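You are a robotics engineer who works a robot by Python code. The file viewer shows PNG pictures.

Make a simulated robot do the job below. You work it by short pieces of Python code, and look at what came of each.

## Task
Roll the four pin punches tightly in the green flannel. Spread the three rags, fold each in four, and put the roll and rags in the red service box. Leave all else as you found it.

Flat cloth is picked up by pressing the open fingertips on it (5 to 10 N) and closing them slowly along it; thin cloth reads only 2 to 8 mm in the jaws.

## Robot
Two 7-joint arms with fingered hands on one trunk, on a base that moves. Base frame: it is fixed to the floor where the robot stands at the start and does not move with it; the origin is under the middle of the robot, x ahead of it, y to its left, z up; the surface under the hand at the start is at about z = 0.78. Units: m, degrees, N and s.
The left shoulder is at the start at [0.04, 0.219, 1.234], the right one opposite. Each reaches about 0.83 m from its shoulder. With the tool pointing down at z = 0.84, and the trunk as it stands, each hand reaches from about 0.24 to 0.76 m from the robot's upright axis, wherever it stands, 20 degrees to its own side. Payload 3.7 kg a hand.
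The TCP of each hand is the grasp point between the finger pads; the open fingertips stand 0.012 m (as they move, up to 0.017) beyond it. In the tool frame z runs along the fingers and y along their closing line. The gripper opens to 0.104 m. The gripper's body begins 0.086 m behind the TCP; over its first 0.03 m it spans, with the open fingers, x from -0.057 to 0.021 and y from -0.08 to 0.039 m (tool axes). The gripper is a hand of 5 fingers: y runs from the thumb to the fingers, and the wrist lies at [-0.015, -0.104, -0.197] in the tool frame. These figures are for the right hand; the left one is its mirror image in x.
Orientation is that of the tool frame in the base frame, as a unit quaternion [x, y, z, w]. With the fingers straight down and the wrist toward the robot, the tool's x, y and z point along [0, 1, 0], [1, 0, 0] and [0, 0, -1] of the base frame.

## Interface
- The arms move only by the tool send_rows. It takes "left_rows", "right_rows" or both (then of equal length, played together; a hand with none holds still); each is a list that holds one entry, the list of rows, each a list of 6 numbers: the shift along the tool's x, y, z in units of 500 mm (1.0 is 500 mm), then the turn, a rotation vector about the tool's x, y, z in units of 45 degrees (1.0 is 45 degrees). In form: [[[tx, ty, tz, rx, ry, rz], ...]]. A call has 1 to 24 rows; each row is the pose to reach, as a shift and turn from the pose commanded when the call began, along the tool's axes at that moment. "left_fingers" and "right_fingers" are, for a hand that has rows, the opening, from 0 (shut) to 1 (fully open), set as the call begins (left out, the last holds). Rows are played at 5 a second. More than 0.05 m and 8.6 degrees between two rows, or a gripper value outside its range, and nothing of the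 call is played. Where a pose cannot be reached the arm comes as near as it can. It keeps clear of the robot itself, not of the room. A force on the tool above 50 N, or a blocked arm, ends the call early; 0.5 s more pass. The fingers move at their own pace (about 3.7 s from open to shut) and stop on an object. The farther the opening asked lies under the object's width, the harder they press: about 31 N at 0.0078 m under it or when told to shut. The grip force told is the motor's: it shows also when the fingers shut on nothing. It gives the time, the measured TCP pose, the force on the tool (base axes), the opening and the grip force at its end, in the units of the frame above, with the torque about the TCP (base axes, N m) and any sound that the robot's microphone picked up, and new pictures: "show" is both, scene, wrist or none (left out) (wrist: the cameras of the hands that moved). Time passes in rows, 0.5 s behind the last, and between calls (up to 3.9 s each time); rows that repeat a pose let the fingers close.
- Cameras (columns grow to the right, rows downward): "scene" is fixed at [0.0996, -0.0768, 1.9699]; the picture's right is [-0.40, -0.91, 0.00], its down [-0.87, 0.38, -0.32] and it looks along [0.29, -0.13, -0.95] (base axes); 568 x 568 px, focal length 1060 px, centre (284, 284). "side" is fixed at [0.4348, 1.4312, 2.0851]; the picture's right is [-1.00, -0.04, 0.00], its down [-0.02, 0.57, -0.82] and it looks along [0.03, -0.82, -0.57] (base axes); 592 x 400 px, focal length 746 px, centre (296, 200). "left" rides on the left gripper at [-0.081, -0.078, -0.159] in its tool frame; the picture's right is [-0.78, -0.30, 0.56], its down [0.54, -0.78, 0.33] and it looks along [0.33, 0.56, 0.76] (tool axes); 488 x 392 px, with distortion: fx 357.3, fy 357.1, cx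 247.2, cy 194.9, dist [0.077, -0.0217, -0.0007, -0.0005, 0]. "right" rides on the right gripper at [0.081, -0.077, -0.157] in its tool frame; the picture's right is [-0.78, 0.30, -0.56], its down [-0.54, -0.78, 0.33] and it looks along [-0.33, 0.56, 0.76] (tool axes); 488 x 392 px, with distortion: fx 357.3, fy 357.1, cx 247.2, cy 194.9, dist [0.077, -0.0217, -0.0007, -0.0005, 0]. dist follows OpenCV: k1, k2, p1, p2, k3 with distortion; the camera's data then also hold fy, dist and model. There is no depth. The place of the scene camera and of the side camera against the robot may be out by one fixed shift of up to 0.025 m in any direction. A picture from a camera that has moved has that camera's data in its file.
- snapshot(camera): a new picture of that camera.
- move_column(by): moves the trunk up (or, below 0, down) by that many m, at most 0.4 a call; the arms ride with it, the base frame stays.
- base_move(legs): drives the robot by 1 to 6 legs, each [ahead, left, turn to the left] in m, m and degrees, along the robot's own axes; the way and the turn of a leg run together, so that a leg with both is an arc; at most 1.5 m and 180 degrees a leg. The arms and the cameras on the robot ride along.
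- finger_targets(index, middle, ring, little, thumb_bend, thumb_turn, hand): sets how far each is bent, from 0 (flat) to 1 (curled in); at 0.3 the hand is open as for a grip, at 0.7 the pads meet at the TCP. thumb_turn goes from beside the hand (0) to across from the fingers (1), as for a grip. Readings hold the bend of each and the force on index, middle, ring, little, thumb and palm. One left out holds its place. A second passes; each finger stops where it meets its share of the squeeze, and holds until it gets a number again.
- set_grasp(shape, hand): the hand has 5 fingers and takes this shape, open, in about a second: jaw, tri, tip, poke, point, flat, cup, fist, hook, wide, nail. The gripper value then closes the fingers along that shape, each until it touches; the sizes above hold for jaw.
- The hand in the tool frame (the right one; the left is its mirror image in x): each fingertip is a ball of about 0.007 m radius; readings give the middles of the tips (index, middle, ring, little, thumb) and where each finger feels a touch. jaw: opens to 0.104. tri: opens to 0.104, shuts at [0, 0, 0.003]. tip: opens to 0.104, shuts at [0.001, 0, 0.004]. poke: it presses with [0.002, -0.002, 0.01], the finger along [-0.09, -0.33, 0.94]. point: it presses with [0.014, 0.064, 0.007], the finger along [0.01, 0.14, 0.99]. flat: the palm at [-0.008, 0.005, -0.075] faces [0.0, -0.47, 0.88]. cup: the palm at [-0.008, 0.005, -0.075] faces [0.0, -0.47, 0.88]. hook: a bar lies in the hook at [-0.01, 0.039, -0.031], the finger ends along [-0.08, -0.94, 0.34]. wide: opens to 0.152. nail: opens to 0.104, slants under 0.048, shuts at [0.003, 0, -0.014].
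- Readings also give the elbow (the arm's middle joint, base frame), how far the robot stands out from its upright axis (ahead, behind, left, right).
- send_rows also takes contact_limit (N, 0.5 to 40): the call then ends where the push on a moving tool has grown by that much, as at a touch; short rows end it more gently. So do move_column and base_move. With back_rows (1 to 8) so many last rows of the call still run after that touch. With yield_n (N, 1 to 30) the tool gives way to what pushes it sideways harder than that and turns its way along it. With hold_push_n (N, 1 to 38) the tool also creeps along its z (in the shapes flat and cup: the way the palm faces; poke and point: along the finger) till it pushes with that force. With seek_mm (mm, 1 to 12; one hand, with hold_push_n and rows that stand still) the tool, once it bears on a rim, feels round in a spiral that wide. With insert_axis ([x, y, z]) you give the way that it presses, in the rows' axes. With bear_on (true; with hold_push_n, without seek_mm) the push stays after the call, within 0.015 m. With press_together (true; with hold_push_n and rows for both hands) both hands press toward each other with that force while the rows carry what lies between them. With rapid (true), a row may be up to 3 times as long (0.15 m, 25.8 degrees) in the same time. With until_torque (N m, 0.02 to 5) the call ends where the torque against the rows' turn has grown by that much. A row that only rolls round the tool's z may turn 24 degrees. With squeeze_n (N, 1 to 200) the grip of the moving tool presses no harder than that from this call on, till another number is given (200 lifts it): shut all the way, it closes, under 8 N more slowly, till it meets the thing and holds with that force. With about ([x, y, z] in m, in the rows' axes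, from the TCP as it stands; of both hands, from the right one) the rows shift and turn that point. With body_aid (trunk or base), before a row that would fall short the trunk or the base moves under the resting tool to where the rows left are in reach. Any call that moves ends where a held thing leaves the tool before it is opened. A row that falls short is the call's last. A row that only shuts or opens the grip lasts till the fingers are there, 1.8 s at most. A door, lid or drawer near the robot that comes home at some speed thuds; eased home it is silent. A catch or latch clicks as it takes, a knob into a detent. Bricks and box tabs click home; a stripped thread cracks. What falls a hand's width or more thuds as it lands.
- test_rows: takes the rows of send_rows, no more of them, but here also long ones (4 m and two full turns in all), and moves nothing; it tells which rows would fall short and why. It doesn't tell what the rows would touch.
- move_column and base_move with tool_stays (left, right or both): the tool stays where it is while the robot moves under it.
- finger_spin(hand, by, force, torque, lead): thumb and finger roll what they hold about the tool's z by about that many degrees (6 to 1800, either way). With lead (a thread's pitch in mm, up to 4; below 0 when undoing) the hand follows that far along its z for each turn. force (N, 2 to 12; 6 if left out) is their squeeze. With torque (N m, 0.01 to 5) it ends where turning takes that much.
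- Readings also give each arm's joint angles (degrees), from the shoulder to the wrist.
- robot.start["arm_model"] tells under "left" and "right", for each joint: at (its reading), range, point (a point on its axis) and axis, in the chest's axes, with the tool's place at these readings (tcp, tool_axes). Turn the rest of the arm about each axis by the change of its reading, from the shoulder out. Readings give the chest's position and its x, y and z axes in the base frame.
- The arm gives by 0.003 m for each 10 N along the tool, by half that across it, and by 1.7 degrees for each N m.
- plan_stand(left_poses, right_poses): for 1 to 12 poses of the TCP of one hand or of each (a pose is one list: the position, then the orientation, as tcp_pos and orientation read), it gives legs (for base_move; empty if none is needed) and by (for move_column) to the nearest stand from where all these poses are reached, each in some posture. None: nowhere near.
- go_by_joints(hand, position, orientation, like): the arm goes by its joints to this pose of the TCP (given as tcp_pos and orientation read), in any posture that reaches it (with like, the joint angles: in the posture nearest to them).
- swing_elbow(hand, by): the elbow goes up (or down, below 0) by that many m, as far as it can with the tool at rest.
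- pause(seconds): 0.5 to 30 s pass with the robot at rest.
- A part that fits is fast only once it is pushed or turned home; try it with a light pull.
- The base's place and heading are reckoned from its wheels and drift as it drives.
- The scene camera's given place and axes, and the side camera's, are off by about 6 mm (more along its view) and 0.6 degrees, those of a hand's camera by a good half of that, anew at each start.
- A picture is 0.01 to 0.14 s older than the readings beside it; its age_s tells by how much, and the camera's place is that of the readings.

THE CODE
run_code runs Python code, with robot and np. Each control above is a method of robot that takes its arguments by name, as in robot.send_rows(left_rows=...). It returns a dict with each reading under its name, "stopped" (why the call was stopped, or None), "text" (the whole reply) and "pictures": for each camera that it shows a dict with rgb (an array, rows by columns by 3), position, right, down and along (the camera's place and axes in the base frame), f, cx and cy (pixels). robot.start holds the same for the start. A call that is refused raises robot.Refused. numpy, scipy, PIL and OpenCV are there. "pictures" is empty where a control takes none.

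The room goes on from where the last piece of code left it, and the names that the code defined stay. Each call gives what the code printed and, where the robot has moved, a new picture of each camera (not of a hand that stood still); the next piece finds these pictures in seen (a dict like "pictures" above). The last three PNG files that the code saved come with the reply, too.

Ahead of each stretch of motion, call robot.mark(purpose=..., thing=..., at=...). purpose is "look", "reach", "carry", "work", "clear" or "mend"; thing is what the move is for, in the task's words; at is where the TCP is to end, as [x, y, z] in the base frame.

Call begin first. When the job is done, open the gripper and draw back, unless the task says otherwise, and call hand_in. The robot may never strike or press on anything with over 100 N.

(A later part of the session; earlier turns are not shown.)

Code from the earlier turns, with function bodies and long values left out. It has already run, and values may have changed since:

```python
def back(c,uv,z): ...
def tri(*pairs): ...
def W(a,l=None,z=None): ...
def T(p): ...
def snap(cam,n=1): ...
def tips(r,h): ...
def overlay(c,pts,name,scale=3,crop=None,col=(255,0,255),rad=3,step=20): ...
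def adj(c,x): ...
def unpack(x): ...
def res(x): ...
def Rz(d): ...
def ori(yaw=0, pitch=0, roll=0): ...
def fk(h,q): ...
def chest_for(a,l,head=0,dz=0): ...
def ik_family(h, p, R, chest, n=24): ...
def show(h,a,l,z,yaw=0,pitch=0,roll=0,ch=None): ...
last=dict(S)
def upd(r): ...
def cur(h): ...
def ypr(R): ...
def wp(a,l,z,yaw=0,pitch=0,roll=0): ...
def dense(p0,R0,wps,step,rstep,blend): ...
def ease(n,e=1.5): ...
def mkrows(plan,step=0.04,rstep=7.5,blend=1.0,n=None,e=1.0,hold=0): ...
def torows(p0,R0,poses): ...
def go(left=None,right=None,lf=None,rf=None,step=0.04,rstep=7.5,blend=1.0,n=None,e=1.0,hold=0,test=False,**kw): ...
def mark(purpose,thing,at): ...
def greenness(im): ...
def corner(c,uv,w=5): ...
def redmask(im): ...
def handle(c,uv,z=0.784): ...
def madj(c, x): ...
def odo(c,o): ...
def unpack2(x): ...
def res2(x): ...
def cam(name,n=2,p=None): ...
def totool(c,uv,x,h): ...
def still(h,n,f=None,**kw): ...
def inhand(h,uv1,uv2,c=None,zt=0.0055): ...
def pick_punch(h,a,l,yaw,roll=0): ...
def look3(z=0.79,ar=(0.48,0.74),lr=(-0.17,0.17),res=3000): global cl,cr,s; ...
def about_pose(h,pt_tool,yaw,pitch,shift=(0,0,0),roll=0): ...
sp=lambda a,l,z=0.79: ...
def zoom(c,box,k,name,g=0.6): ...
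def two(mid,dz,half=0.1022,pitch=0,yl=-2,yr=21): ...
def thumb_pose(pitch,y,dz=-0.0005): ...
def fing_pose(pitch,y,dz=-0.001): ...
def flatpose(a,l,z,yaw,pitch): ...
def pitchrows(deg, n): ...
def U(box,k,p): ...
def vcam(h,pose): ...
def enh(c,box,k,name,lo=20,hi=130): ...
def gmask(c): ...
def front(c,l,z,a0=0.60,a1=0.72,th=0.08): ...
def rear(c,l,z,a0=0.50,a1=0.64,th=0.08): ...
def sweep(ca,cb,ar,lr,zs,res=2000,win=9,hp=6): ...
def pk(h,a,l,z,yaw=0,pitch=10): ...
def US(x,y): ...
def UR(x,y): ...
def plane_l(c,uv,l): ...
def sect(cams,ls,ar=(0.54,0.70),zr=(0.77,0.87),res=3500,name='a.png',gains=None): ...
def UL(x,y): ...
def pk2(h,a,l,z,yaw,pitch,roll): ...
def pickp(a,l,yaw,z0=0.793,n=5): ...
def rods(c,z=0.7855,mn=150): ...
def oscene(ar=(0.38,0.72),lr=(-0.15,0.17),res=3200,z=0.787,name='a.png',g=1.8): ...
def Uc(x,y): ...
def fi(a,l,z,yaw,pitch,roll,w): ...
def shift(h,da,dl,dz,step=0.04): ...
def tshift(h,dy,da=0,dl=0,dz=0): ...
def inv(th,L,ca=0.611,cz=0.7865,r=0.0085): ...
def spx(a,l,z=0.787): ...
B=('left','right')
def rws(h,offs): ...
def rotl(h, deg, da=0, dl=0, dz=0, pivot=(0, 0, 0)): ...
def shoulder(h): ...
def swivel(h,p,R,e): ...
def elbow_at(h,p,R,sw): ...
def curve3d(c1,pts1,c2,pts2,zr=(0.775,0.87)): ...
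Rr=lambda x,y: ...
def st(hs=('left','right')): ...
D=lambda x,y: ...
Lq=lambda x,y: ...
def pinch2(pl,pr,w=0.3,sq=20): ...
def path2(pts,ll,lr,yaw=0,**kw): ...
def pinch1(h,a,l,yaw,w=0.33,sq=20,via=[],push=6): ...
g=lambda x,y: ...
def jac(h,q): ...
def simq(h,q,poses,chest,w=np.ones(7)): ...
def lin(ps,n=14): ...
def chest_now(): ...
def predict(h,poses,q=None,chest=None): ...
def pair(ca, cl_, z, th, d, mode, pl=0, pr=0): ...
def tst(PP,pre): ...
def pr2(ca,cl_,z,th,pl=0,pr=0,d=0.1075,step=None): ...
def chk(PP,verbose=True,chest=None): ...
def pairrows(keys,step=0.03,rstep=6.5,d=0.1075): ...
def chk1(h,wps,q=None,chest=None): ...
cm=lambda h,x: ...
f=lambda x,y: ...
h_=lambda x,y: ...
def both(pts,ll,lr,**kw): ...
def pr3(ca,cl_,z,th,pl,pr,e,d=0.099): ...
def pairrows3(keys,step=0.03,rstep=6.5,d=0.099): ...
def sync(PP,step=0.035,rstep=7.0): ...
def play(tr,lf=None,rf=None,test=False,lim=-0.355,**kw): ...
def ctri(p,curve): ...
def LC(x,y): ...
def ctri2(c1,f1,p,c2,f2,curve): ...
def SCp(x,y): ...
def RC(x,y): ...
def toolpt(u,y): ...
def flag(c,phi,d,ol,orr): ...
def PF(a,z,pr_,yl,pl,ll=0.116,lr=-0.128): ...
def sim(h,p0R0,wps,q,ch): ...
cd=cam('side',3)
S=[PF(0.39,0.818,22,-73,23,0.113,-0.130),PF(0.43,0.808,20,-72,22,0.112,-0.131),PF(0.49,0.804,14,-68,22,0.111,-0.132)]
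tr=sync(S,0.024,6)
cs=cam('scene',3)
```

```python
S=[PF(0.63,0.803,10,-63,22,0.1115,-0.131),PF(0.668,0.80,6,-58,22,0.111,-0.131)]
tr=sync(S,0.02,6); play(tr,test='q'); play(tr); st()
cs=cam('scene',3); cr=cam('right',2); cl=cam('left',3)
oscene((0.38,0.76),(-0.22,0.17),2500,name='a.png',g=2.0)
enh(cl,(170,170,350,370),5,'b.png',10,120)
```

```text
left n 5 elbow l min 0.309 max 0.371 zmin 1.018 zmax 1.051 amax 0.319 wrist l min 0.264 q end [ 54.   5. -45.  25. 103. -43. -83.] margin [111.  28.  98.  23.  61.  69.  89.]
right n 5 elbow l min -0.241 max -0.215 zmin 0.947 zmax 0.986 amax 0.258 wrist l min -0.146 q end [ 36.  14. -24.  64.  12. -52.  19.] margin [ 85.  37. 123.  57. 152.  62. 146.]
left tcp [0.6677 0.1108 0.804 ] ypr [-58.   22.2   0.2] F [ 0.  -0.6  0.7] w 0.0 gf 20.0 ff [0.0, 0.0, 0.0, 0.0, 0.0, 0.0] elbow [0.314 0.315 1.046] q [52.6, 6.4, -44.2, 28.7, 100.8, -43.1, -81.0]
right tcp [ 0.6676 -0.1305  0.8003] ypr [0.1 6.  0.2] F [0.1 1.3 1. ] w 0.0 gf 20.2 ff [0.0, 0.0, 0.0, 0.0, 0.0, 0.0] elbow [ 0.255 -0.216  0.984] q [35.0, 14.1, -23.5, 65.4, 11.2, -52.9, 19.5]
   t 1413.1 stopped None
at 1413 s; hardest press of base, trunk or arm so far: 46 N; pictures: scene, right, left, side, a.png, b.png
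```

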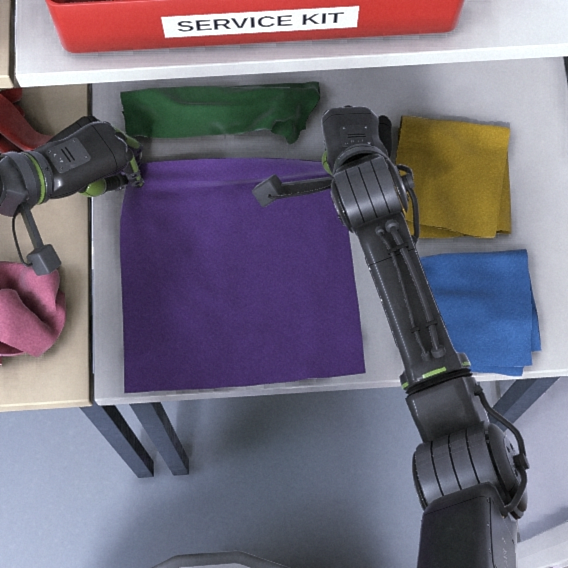

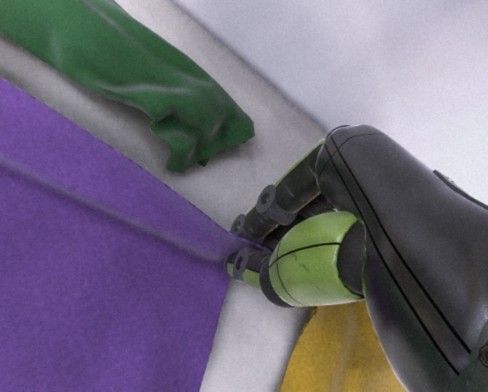

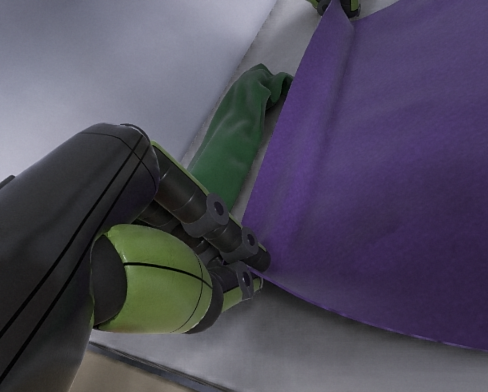

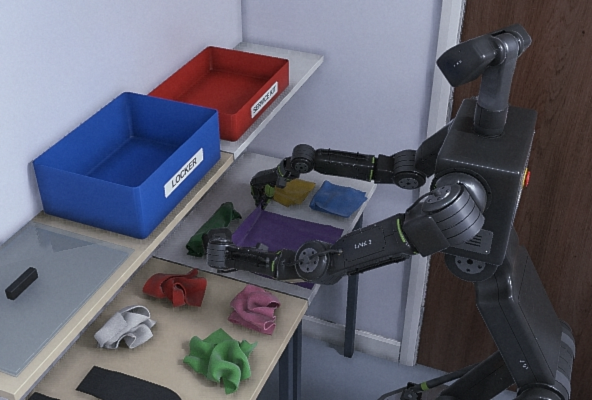

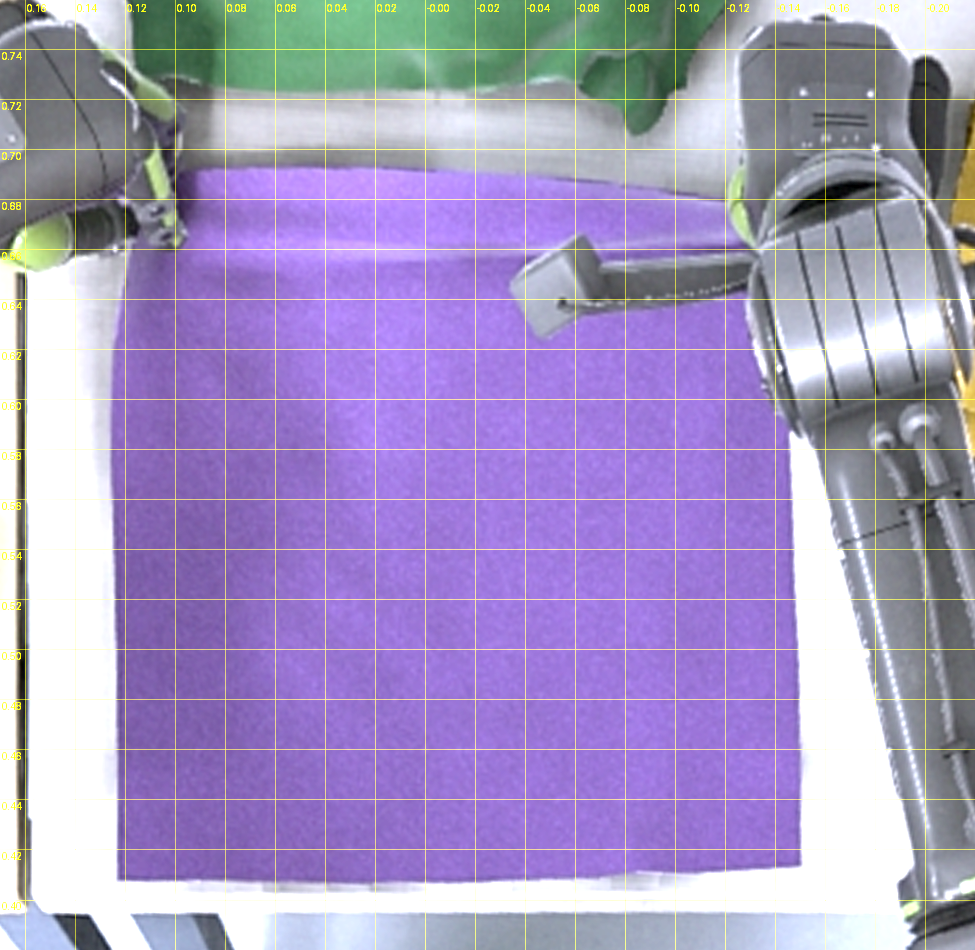

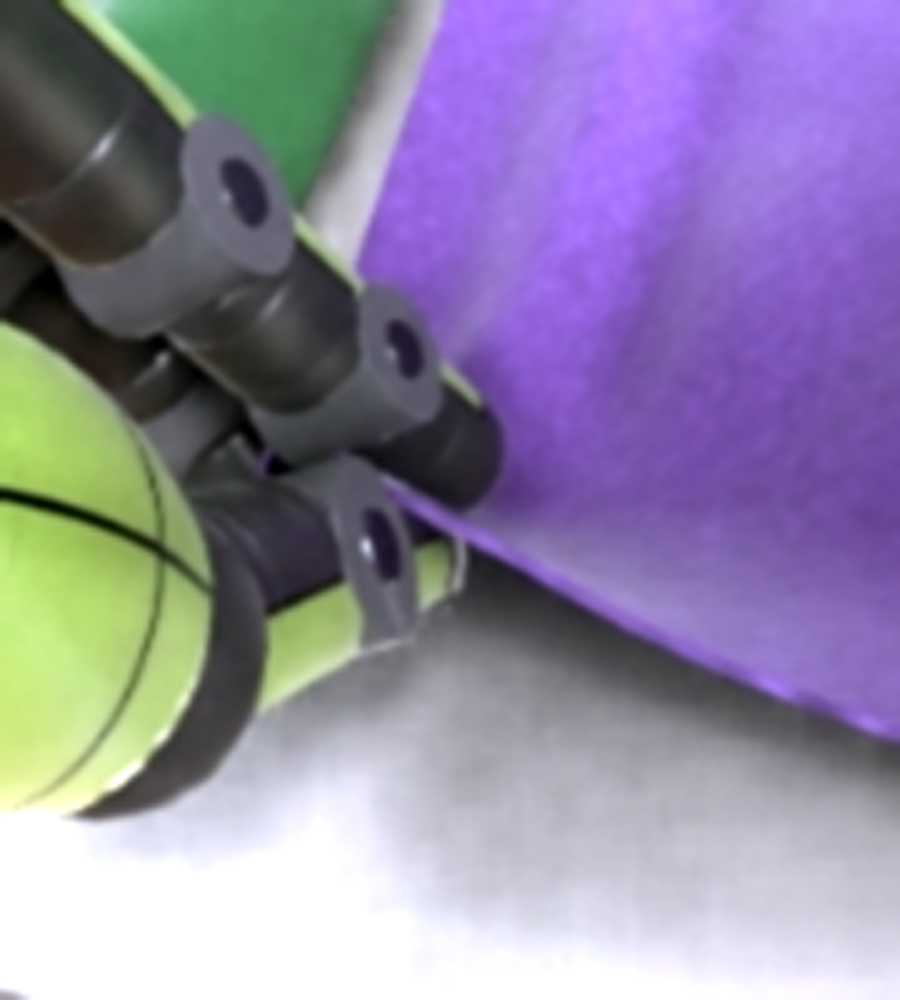

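```python
mark('clear','purple rag',[0.60,-0.15,0.86])
still(B,3,0.22)
PP=[(wp(0.672,0.128,0.806,-58,22,0),wp(0.680,-0.142,0.808,0,3,0)),(wp(0.668,0.155,0.825,-56,20,0),wp(0.688,-0.155,0.835,0,2,0)),(wp(0.62,0.15,0.865,-35,14,0),wp(0.63,-0.15,0.86,0,6,0)),(wp(0.555,0.13,0.865,-5,8,0),wp(0.555,-0.15,0.86,0,8,0))]
tr=sync(PP,0.025,6.5); play(tr,test='q'); play(tr,lf=0.3,rf=0.3); st()
cs=cam('scene',4); cr=cam('right',3); cl=cam('left',3); cd=cam('side',3)
oscene((0.38,0.76),(-0.22,0.17),2500,name='a.png',g=2.0)
```

```text
left n 12 elbow l min 0.314 max 0.425 zmin 0.989 zmax 1.052 amax 0.320 wrist l min 0.156 q end [ 37.  19. -53.  97.   7. -74.  50.] margin [103.  29.  87.  23.  62.  41.  88.]
right n 12 elbow l min -0.276 max -0.214 zmin 0.955 zmax 1.008 amax 0.282 wrist l min -0.168 q end [ 17.  25. -19. 104.  12. -69.  25.] margin [ 83.  37. 124.  40. 147.  46. 147.]
left tcp [0.5551 0.1295 0.8657] ypr [-5.1  7.8  0.3] F [0.2 0.1 0.6] w 0.0289 gf 0.0 ff [0.0, 0.1, 0.0, 0.0, 0.0, 0.0] elbow [0.251 0.386 0.997] q [38.5, 20.2, -55.7, 97.6, 8.4, -74.0, 51.5]
right tcp [ 0.5549 -0.15    0.8592] ypr [-0.1  8.2 -0.3] F [0.2 0.2 1. ] w 0.0315 gf 0.1 ff [0.1, 0.0, 0.1, 0.1, 0.1, 0.1] elbow [ 0.164 -0.276  0.955] q [16.6, 25.2, -19.1, 104.6, 11.2, -69.4, 25.9]
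   t 1418.0 stopped None
at 1418 s; hardest press of base, trunk or arm so far: 46 N; pictures: scene, right, left, side, a.png
```

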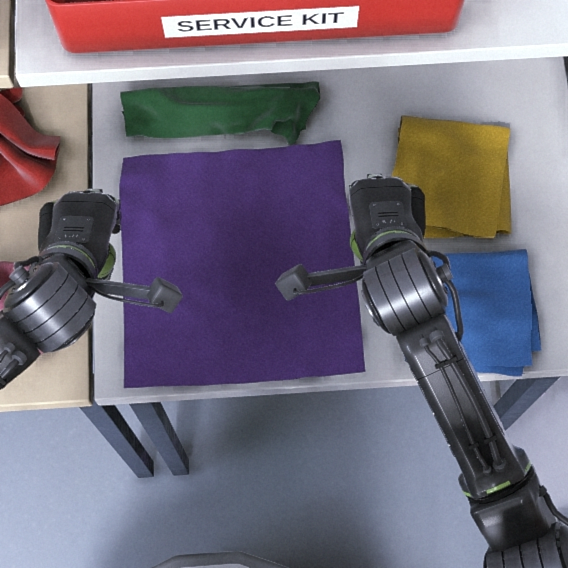

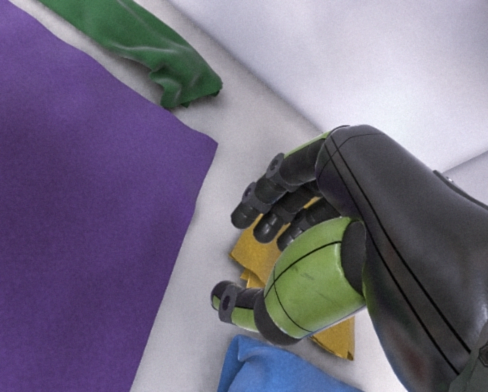

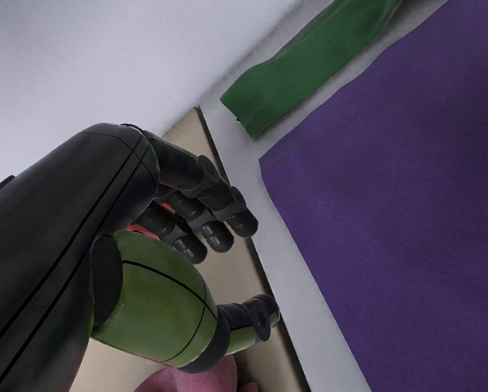

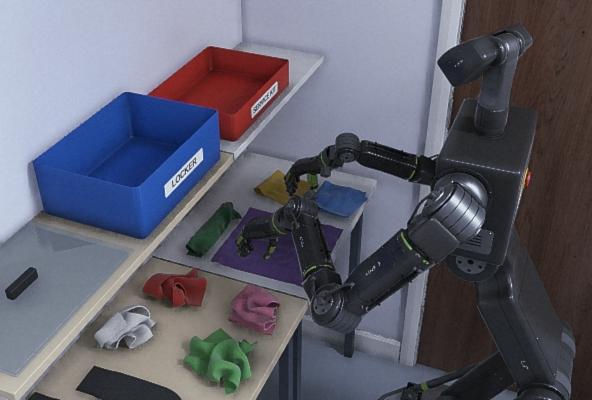

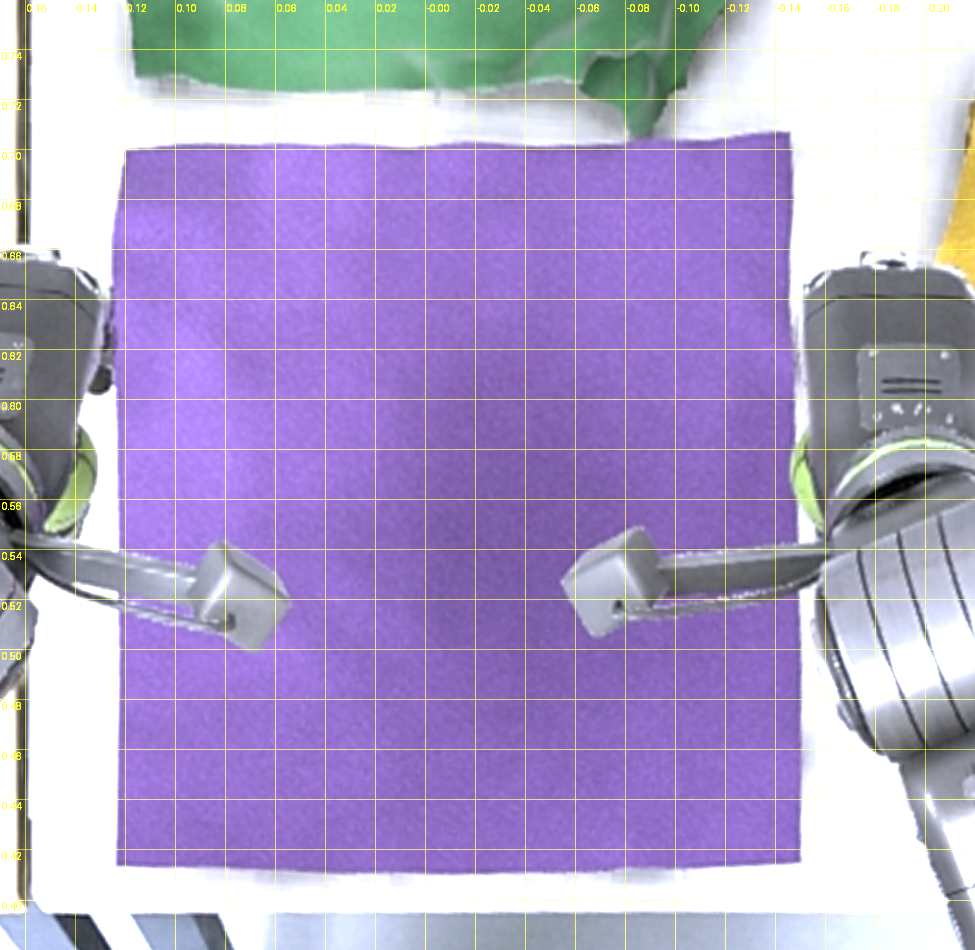

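```python
mark('reach','purple rag',[0.559,-0.132,0.79])
pinch2((0.558,0.106,0),(0.560,-0.132,0),0.3,20); st()
cs=cam('scene',3); cr=cam('right',2); cl=cam('left',2)
oscene((0.38,0.76),(-0.22,0.17),2500,name='a.png',g=2.0)
```

```text
left tcp [0.5586 0.1054 0.7951] ypr [-0.1  0.3 -0.4] F [-0.3  0.2  5.4] w 0.0312 gf 0.0 ff [0.1, 0.0, 0.0, 0.1, 0.1, 0.0] elbow [0.256 0.341 0.988] q [38.3, 11.8, -57.5, 80.6, 8.1, -70.6, 54.8]
right tcp [ 0.5602 -0.1314  0.7888] ypr [-0.1 -0.1  0.1] F [-0.6 -0.2  5.1] w 0.032 gf 0.0 ff [0.0, 0.0, 0.0, 0.0, 0.0, 0.1] elbow [ 0.182 -0.249  0.951] q [19.9, 20.3, -22.7, 89.8, 11.5, -66.5, 24.3]
   t 1421.2 stopped None
left tcp [0.5582 0.1049 0.7956] ypr [-0.1  0.3 -0.5] F [ 0.7 -0.9  5.3] w 0.0 gf 19.8 ff [0.0, 0.1, 0.0, 0.0, 0.0, 0.0] elbow [0.256 0.341 0.987] q [38.3, 11.8, -57.3, 80.7, 8.2, -70.6, 54.7]
right tcp [ 0.5604 -0.1308  0.789 ] ypr [-0.1  0.1  0.1] F [-0.7  0.9  6.6] w 0.0 gf 19.6 ff [0.0, 0.1, 0.0, 0.0, 0.1, 0.1] elbow [ 0.183 -0.249  0.951] q [19.9, 20.2, -22.7, 89.8, 11.5, -66.5, 24.3]
   t 1424.9 stopped None
at 1425 s; hardest press of base, trunk or arm so far: 46 N; pictures: scene, right, left, side, a.png
```

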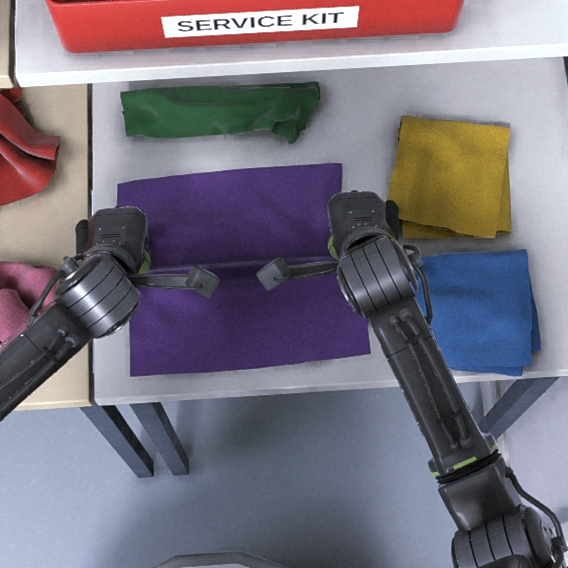

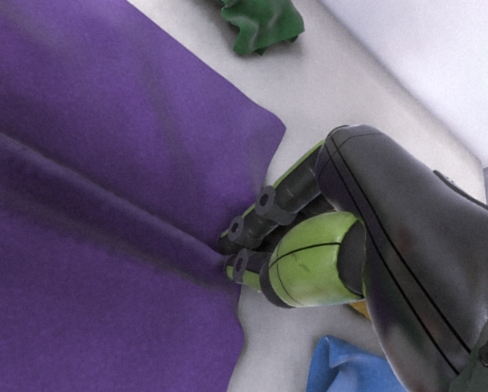

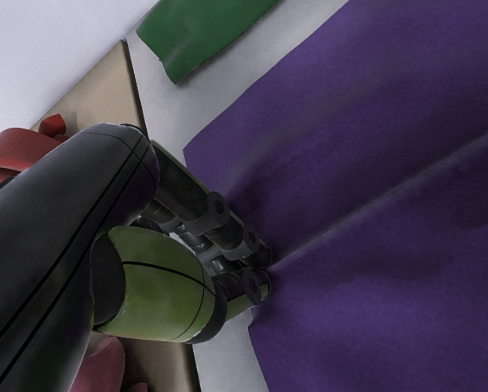

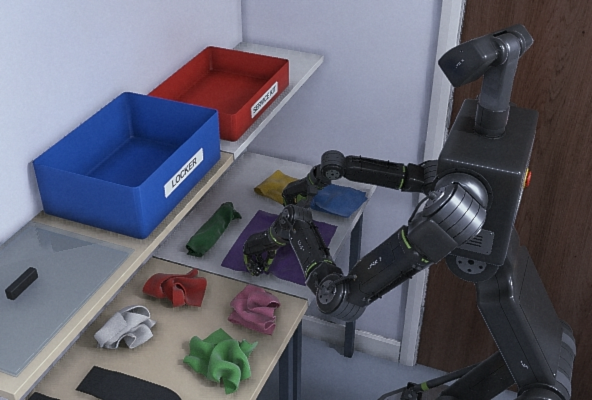

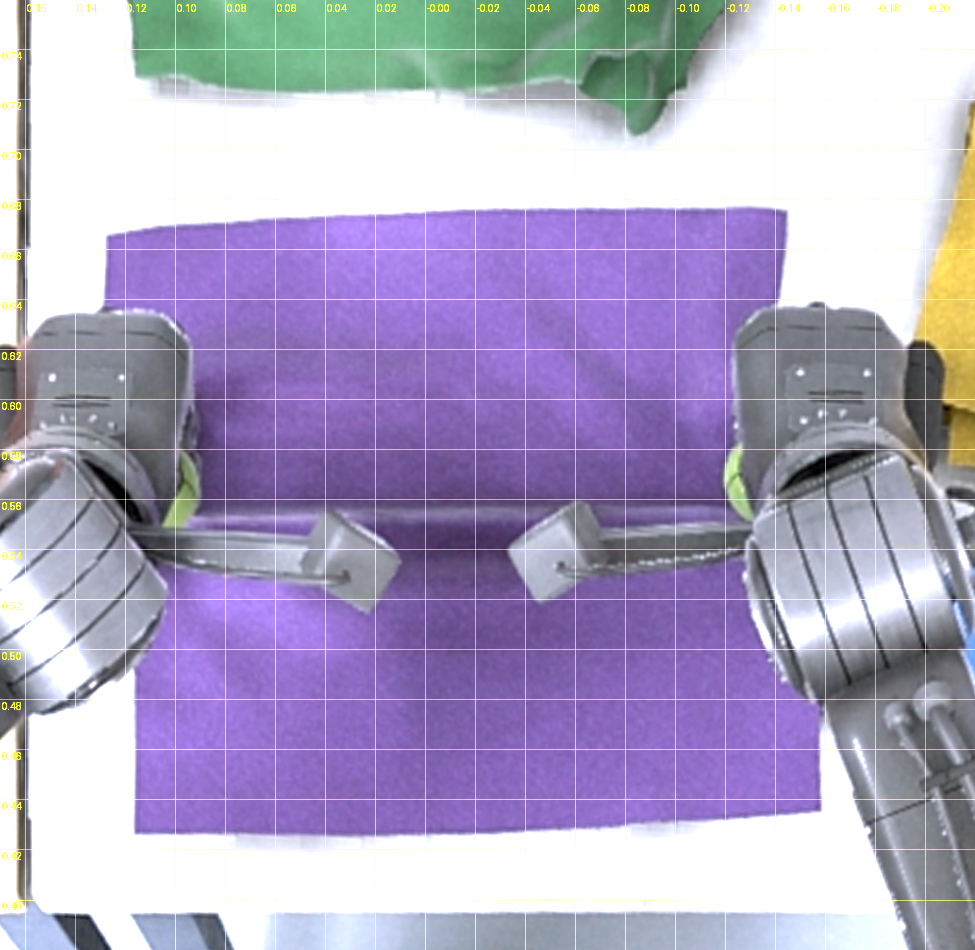

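```python
ll,lr=0.104,-0.130
mark('work','purple rag',[0.368,lr,0.815])
path2([(0.555,0.83,3),(0.535,0.89,14),(0.50,0.945,26)],ll,lr,step=0.028); st()
cs=cam('scene',1)
print(last['left_grasp_force'],last['right_grasp_force'])
```

```text
left tcp [0.5001 0.1037 0.9468] ypr [-0.1 25.8  0.4] F [0.6 0.2 0. ] w 0.0 gf 20.2 ff [0.0, 0.0, 0.0, 0.0, 0.1, 0.0] elbow [0.232 0.381 0.981] q [34.4, 19.4, -62.5, 118.3, -16.4, -87.7, 62.7]
right tcp [ 0.4999 -0.1297  0.9423] ypr [ 0.2 25.7 -0.1] F [0.  0.2 0.8] w 0.0 gf 20.1 ff [0.0, 0.1, 0.0, 0.1, 0.0, 0.0] elbow [ 0.098 -0.285  0.942] q [3.0, 26.4, -16.5, 129.3, -2.7, -66.5, 32.1]
   t 1427.6 stopped None
20.2 20.1
at 1428 s; hardest press of base, trunk or arm so far: 46 N; pictures: scene, right, left, side
```

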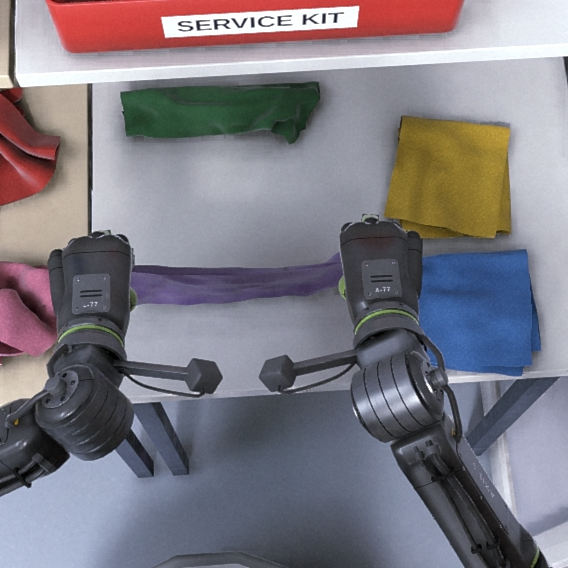

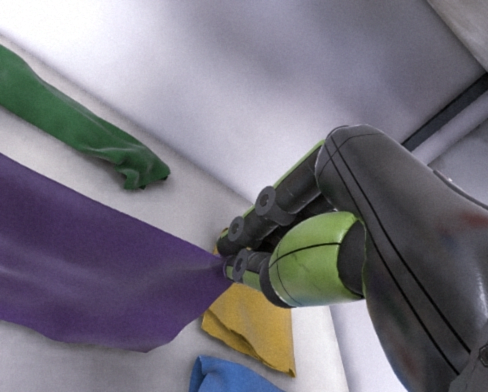

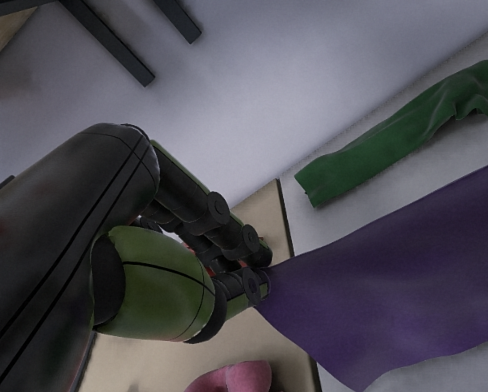

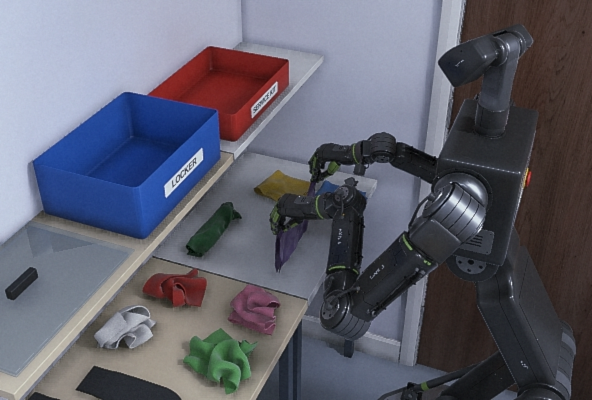

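```python
P1=[(0.43,0.94,38),(0.374,0.915,48),(0.364,0.86,38),(0.368,0.815,26)]
path2(P1,ll,lr,step=0.035,test='q')
Q,P=predict('right',mkrows({'right':[wp(a,lr,z,0,p,0) for a,z,p in P1]},0.035)['right']);print(P[:,3].round(3))
```

```text
left n 8 elbow l min 0.385 max 0.411 zmin 0.943 zmax 0.974 amax 0.221 wrist l min 0.118 q end [ 16.  25. -80. 118. -42. -84.  81.] margin [ 81.  43.  63.  17. 103.  27.  90.]
right n 8 elbow l min -0.286 max -0.206 zmin 0.941 zmax 0.978 amax 0.070 wrist l min -0.145 q end [-32.  22. -14. 127. -29. -36.  46.] margin [ 25.  33. 131.   7. 120.  53. 123.]
[[ 0.07  -0.286  0.941]
 [ 0.009 -0.282  0.944]
 [-0.056 -0.262  0.955]
 [-0.107 -0.225  0.969]
 [-0.127 -0.206  0.978]
 [-0.116 -0.228  0.976]
 [-0.093 -0.254  0.97 ]
 [-0.08  -0.264  0.967]]
at 1428 s; hardest press of base, trunk or arm so far: 46 N; pictures: none, as the robot has not moved
```

```python
path2(P1,ll,lr,step=0.033); st()
cd=cam('side',2); cs=cam('scene',2)
enh(cs,(60,330,440,480),3,'b.png',10,170)
```

```text
left tcp [0.3688 0.1047 0.8199] ypr [-0.  26.   0.1] F [ 0.3 -0.1  0.4] w 0.0 gf 20.1 ff [0.0, 0.0, 0.0, 0.0, 0.0, 0.0] elbow [0.136 0.408 0.944] q [15.8, 25.4, -79.6, 117.8, -42.2, -84.4, 81.2]
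right tcp [ 0.3686 -0.1306  0.8155] ypr [ 0.1 26.  -0.1] F [0.3 0.5 0.9] w 0.0 gf 20.7 ff [0.0, 0.0, 0.0, 0.0, 0.0, 0.0] elbow [-0.079 -0.264  0.966] q [-32.5, 21.5, -13.8, 127.4, -29.0, -35.9, 44.8]
   t 1431.5 stopped None
at 1433 s; hardest press of base, trunk or arm so far: 46 N; pictures: scene, right, left, side, b.png
```

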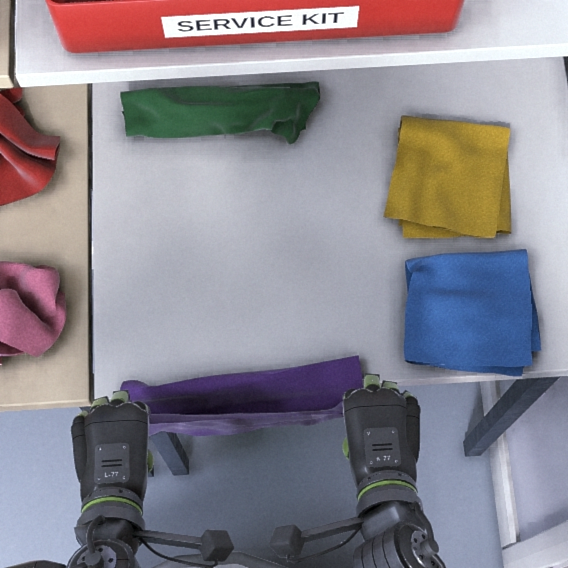

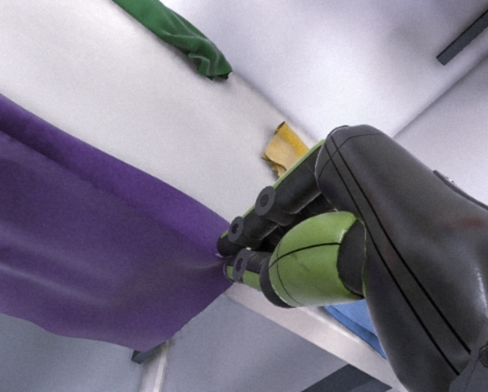

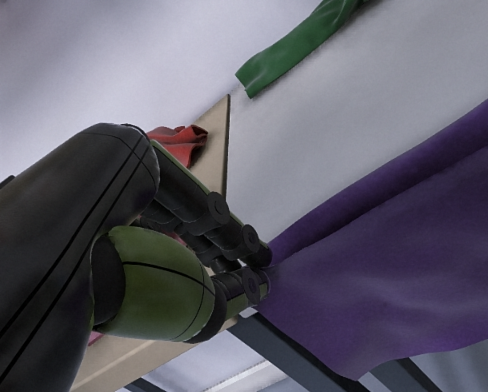

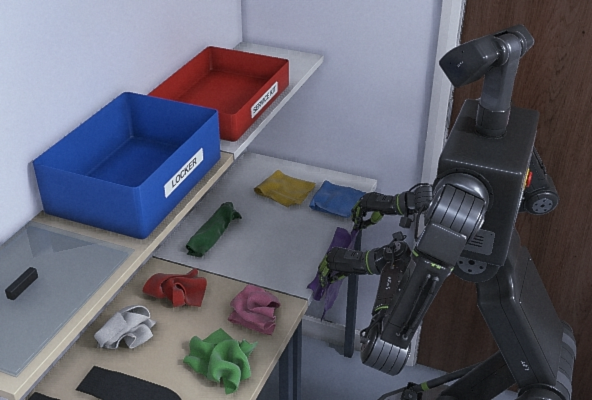

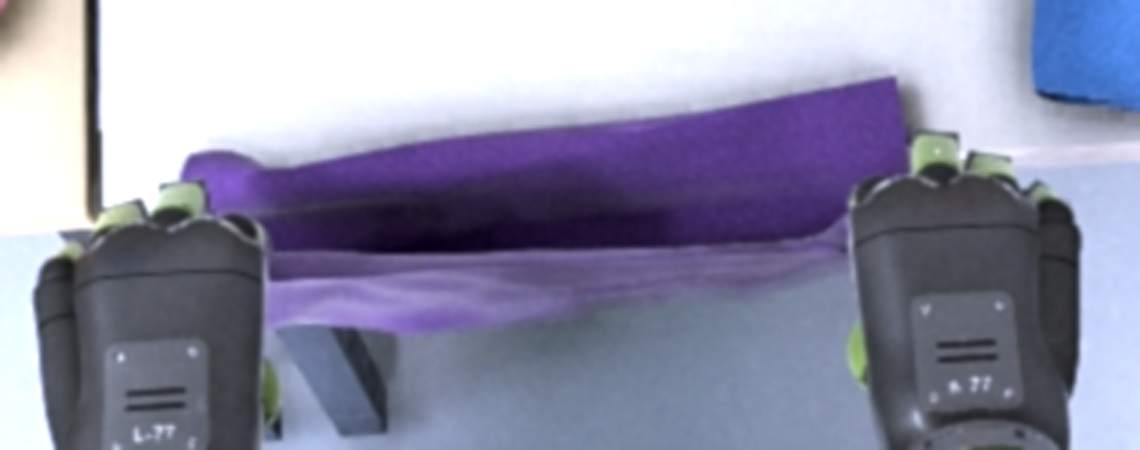

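```python
mark('mend','purple rag',[0.29,lr,0.815])
upd(robot.base_move(legs=[[-0.08,0,0]])); st()
cs=cam('scene',2); cs=cam('scene',2); cd=cam('side',2)
enh(cs,(60,350,440,560),3,'b.png',10,170)
enh(cd,(300,200,400,360),6,'a.png',10,150)
```

```text
left tcp [0.2895 0.1029 0.8208] ypr [ 0.  26.1  0.1] F [ 0.2 -0.2  0.1] w 0.0 gf 20.2 ff [0.1, 0.0, 0.1, 0.1, 0.0, 0.0] elbow [0.056 0.407 0.944] q [15.7, 25.3, -79.6, 117.9, -42.2, -84.4, 81.1]
right tcp [ 0.2895 -0.1322  0.8157] ypr [ 0.1 26.1  0. ] F [-0.1  0.3  0.7] w 0.0 gf 20.0 ff [0.0, 0.0, 0.0, 0.1, 0.0, 0.0] elbow [-0.159 -0.266  0.966] q [-32.5, 21.5, -13.8, 127.4, -29.0, -35.9, 44.8]
   t 1434.9 stopped None
at 1437 s; hardest press of base, trunk or arm so far: 46 N; pictures: scene, right, left, side, b.png, a.png
```

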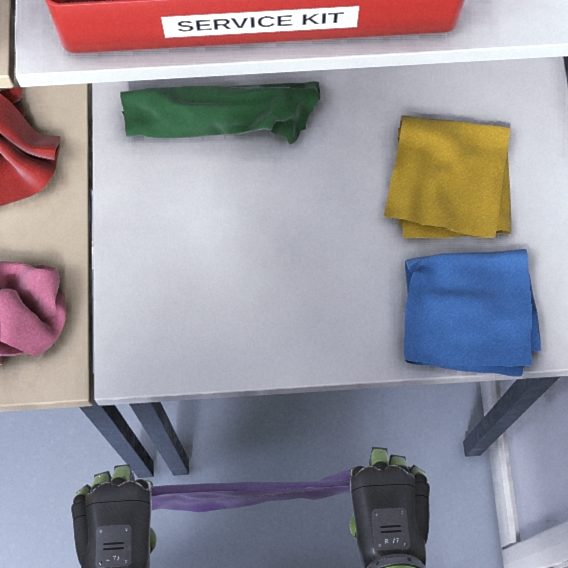

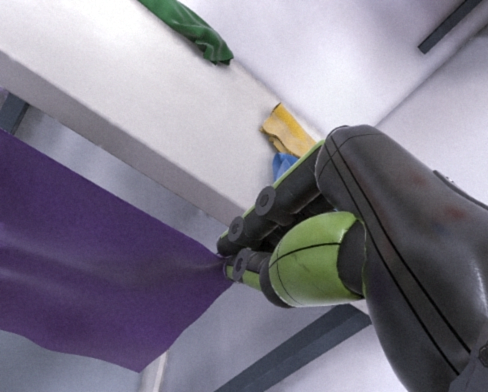

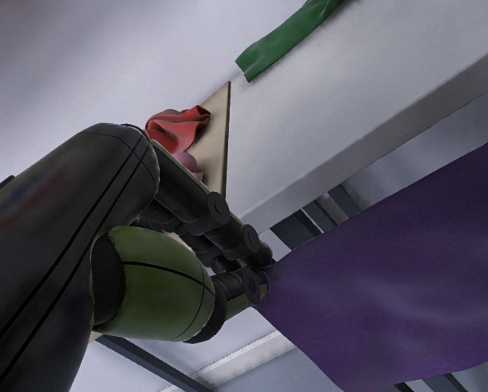

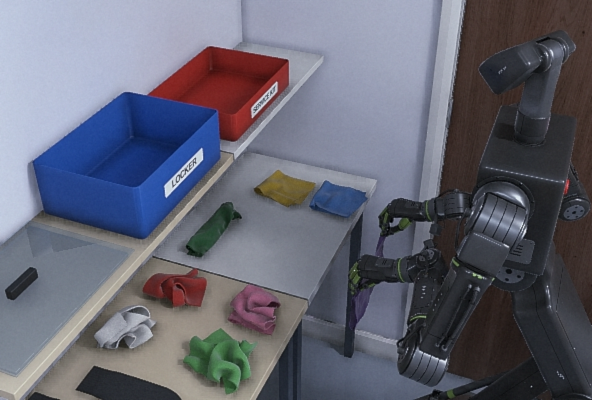

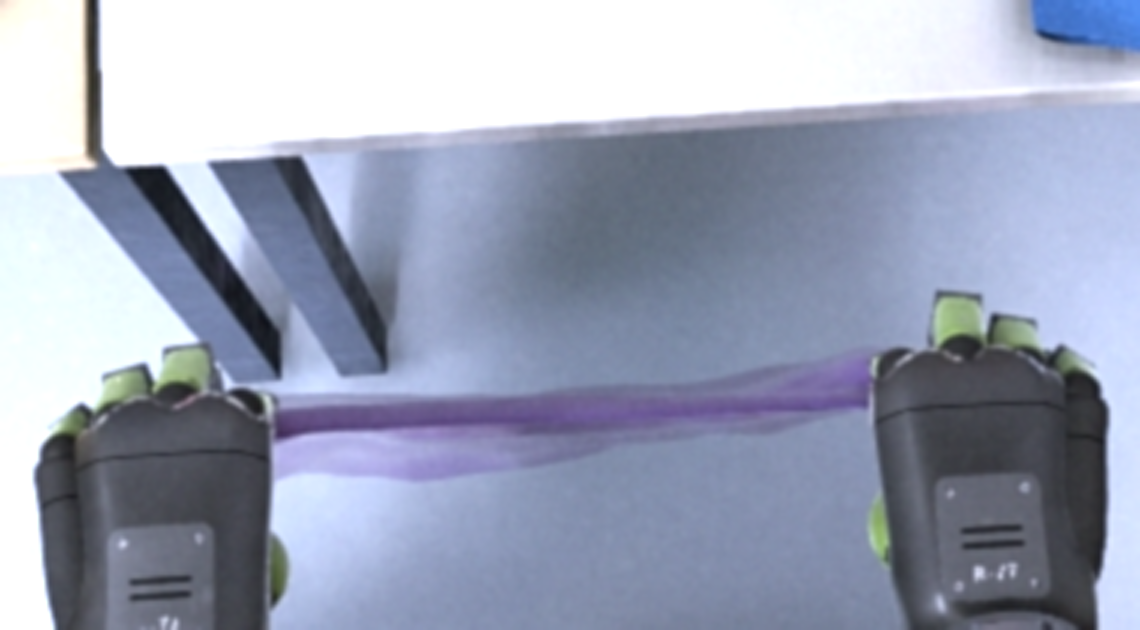

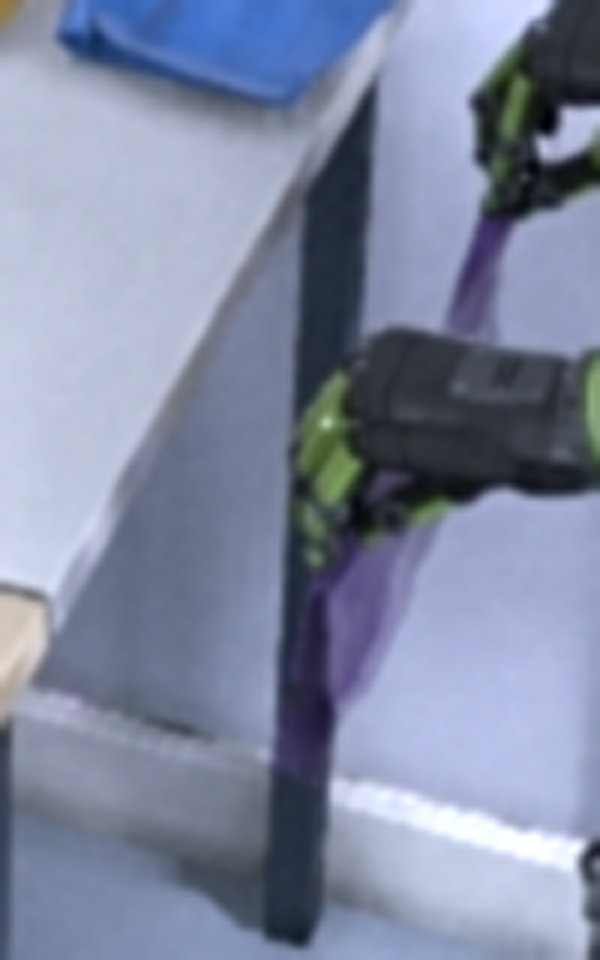

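```python
mark('work','purple rag',[0.548,lr,0.798])
upd(robot.base_move(legs=[[0.08,0,0]])); st()
path2([(0.42,0.803,22),(0.50,0.80,8),(0.548,0.798,-8)],ll,lr,step=0.022); st()
cs=cam('scene',3); cr=cam('right',2); cl=cam('left',2)
oscene((0.38,0.62),(-0.22,0.17),2500,name='a.png',g=2.0)
print(T(chest_now()[0]))
```

```text
left tcp [0.3706 0.1039 0.8199] ypr [-0.  26.   0.1] F [ 0.1 -0.1  0.2] w 0.0 gf 20.3 ff [0.0, 0.1, 0.0, 0.1, 0.1, 0.0] elbow [0.137 0.408 0.944] q [15.8, 25.3, -79.6, 117.8, -42.2, -84.4, 81.1]
right tcp [ 0.3702 -0.1308  0.8149] ypr [ 0.1 26.1  0. ] F [-0.   0.1  1. ] w 0.0 gf 20.1 ff [0.1, 0.0, 0.1, 0.1, 0.1, 0.1] elbow [-0.079 -0.264  0.966] q [-32.4, 21.5, -13.8, 127.4, -29.0, -35.9, 44.8]
   t 1438.9 stopped None
left tcp [0.548  0.1038 0.8032] ypr [ 0.1 -8.  -0. ] F [-0.1 -0.6  0.9] w 0.0 gf 19.6 ff [0.0, 0.0, 0.0, 0.0, 0.0, 0.0] elbow [0.278 0.342 1.006] q [43.7, 12.0, -60.1, 79.4, 19.3, -76.7, 53.8]
right tcp [ 0.5472 -0.1307  0.7979] ypr [ 0.2 -7.9 -0.2] F [0.2 0.5 0.9] w 0.0 gf 19.4 ff [0.1, 0.1, 0.1, 0.1, 0.1, 0.0] elbow [ 0.2   -0.252  0.959] q [23.5, 20.8, -23.8, 89.9, 16.3, -76.5, 23.4]
   t 1442.2 stopped None
[0.0217 0.0684 1.2258]
at 1442 s; hardest press of base, trunk or arm so far: 46 N; pictures: scene, right, left, side, a.png
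```

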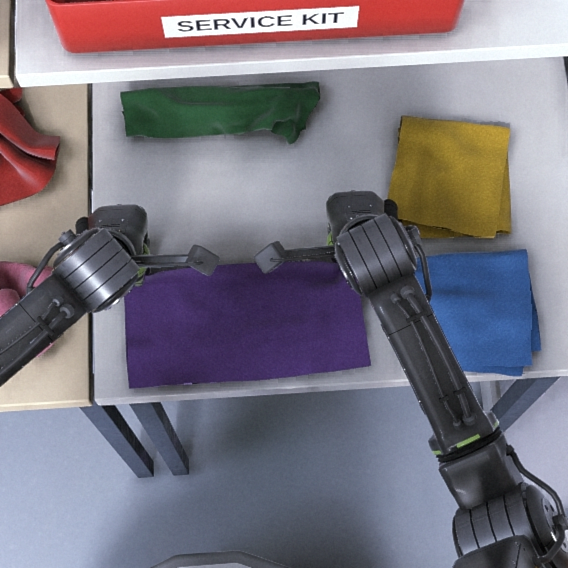

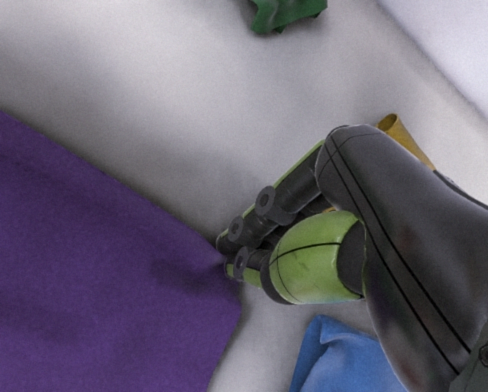

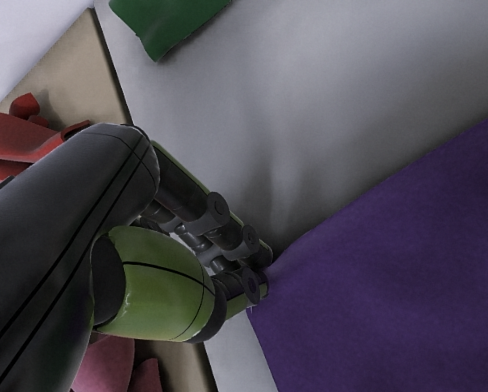

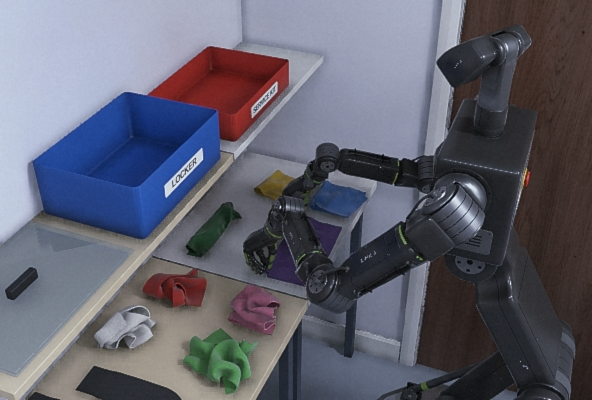

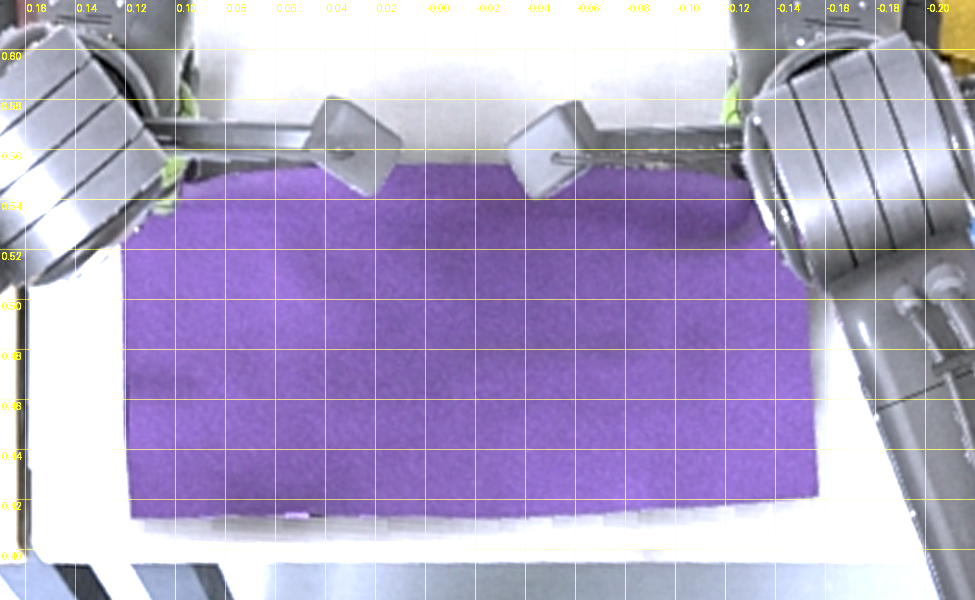

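```python
PP=[(wp(0.556,0.104,0.815,0,-7,0),wp(0.556,-0.13,0.81,0,-7,0)),(wp(0.566,0.10,0.845,-8,-3,0),wp(0.56,-0.128,0.84,8,-3,0)),(wp(0.56,0.08,0.865,-35,0,0),wp(0.51,-0.12,0.858,35,0,0)),(wp(0.555,0.06,0.865,-58,0,0),wp(0.465,-0.115,0.86,58,0,0))]
tr=sync(PP,0.025,6.5); play(tr,test='q')
```

```text
left n 11 elbow l min 0.341 max 0.377 zmin 1.010 zmax 1.054 amax 0.311 wrist l min 0.119 q end [ 55.  17. -64.  77.  60. -57. -10.] margin [111.  35.  83.  59. 104.  38. 119.]
right n 11 elbow l min -0.343 max -0.251 zmin 0.962 zmax 0.999 amax 0.207 wrist l min -0.212 q end [ 20.  40. -24. 105.  63. -71. -29.] margin [ 86.  44. 123.  39. 101.  39. 143.]
at 1442 s; hardest press of base, trunk or arm so far: 46 N; pictures: none, as the robot has not moved
```

```python
PP=[(wp(0.556,0.104,0.815,0,-7,0),wp(0.556,-0.13,0.81,0,-7,0)),(wp(0.566,0.10,0.845,-8,-3,0),wp(0.56,-0.125,0.84,8,-3,0)),(wp(0.56,0.085,0.865,-35,0,0),wp(0.505,-0.10,0.858,32,0,0)),(wp(0.555,0.065,0.865,-58,0,0),wp(0.46,-0.075,0.86,55,0,0))]
tr=sync(PP,0.025,6.5); play(tr,test='q')
mark('clear','purple rag',[0.46,-0.075,0.86])
still(B,3,0.25)
play(tr,lf=0.55,rf=0.55); st()
cs=cam('scene',4); cr=cam('right',4); cl=cam('left',3); cd=cam('side',4)
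oscene((0.38,0.62),(-0.22,0.17),2500,name='a.png',g=2.0)
enh(cr,(60,60,340,392),3,'b.png',10,130)
enh(cd,(250,220,350,300),10,'c.png',10,130)
```

```text
left n 11 elbow l min 0.341 max 0.381 zmin 1.010 zmax 1.054 amax 0.309 wrist l min 0.119 q end [ 54.  18. -64.  77.  60. -57. -10.] margin [111.  35.  83.  59. 104.  38. 119.]
right n 11 elbow l min -0.323 max -0.251 zmin 0.962 zmax 0.985 amax 0.207 wrist l min -0.170 q end [ 20.  36. -28. 109.  55. -72. -20.] margin [ 86.  44. 119.  35. 109.  39. 149.]
left tcp [0.5555 0.0661 0.8649] ypr [-58.1   0.2  -0. ] F [0.3 0.1 0.8] w 0.0551 gf 0.0 ff [0.0, 0.0, 0.1, 0.0, 0.0, 0.1] elbow [0.306 0.375 1.053] q [53.8, 18.2, -63.3, 78.0, 60.0, -57.6, -10.5]
right tcp [ 0.4599 -0.0747  0.8605] ypr [54.8 -0.   0.3] F [-0.   0.3  0.7] w 0.0564 gf 0.0 ff [0.0, 0.0, 0.1, 0.0, 0.0, 0.0] elbow [ 0.172 -0.324  0.985] q [20.0, 35.4, -27.5, 109.3, 54.0, -72.4, -18.8]
   t 1447.1 stopped None
at 1447 s; hardest press of base, trunk or arm so far: 46 N; pictures: scene, right, left, side, a.png, b.png, c.png
```

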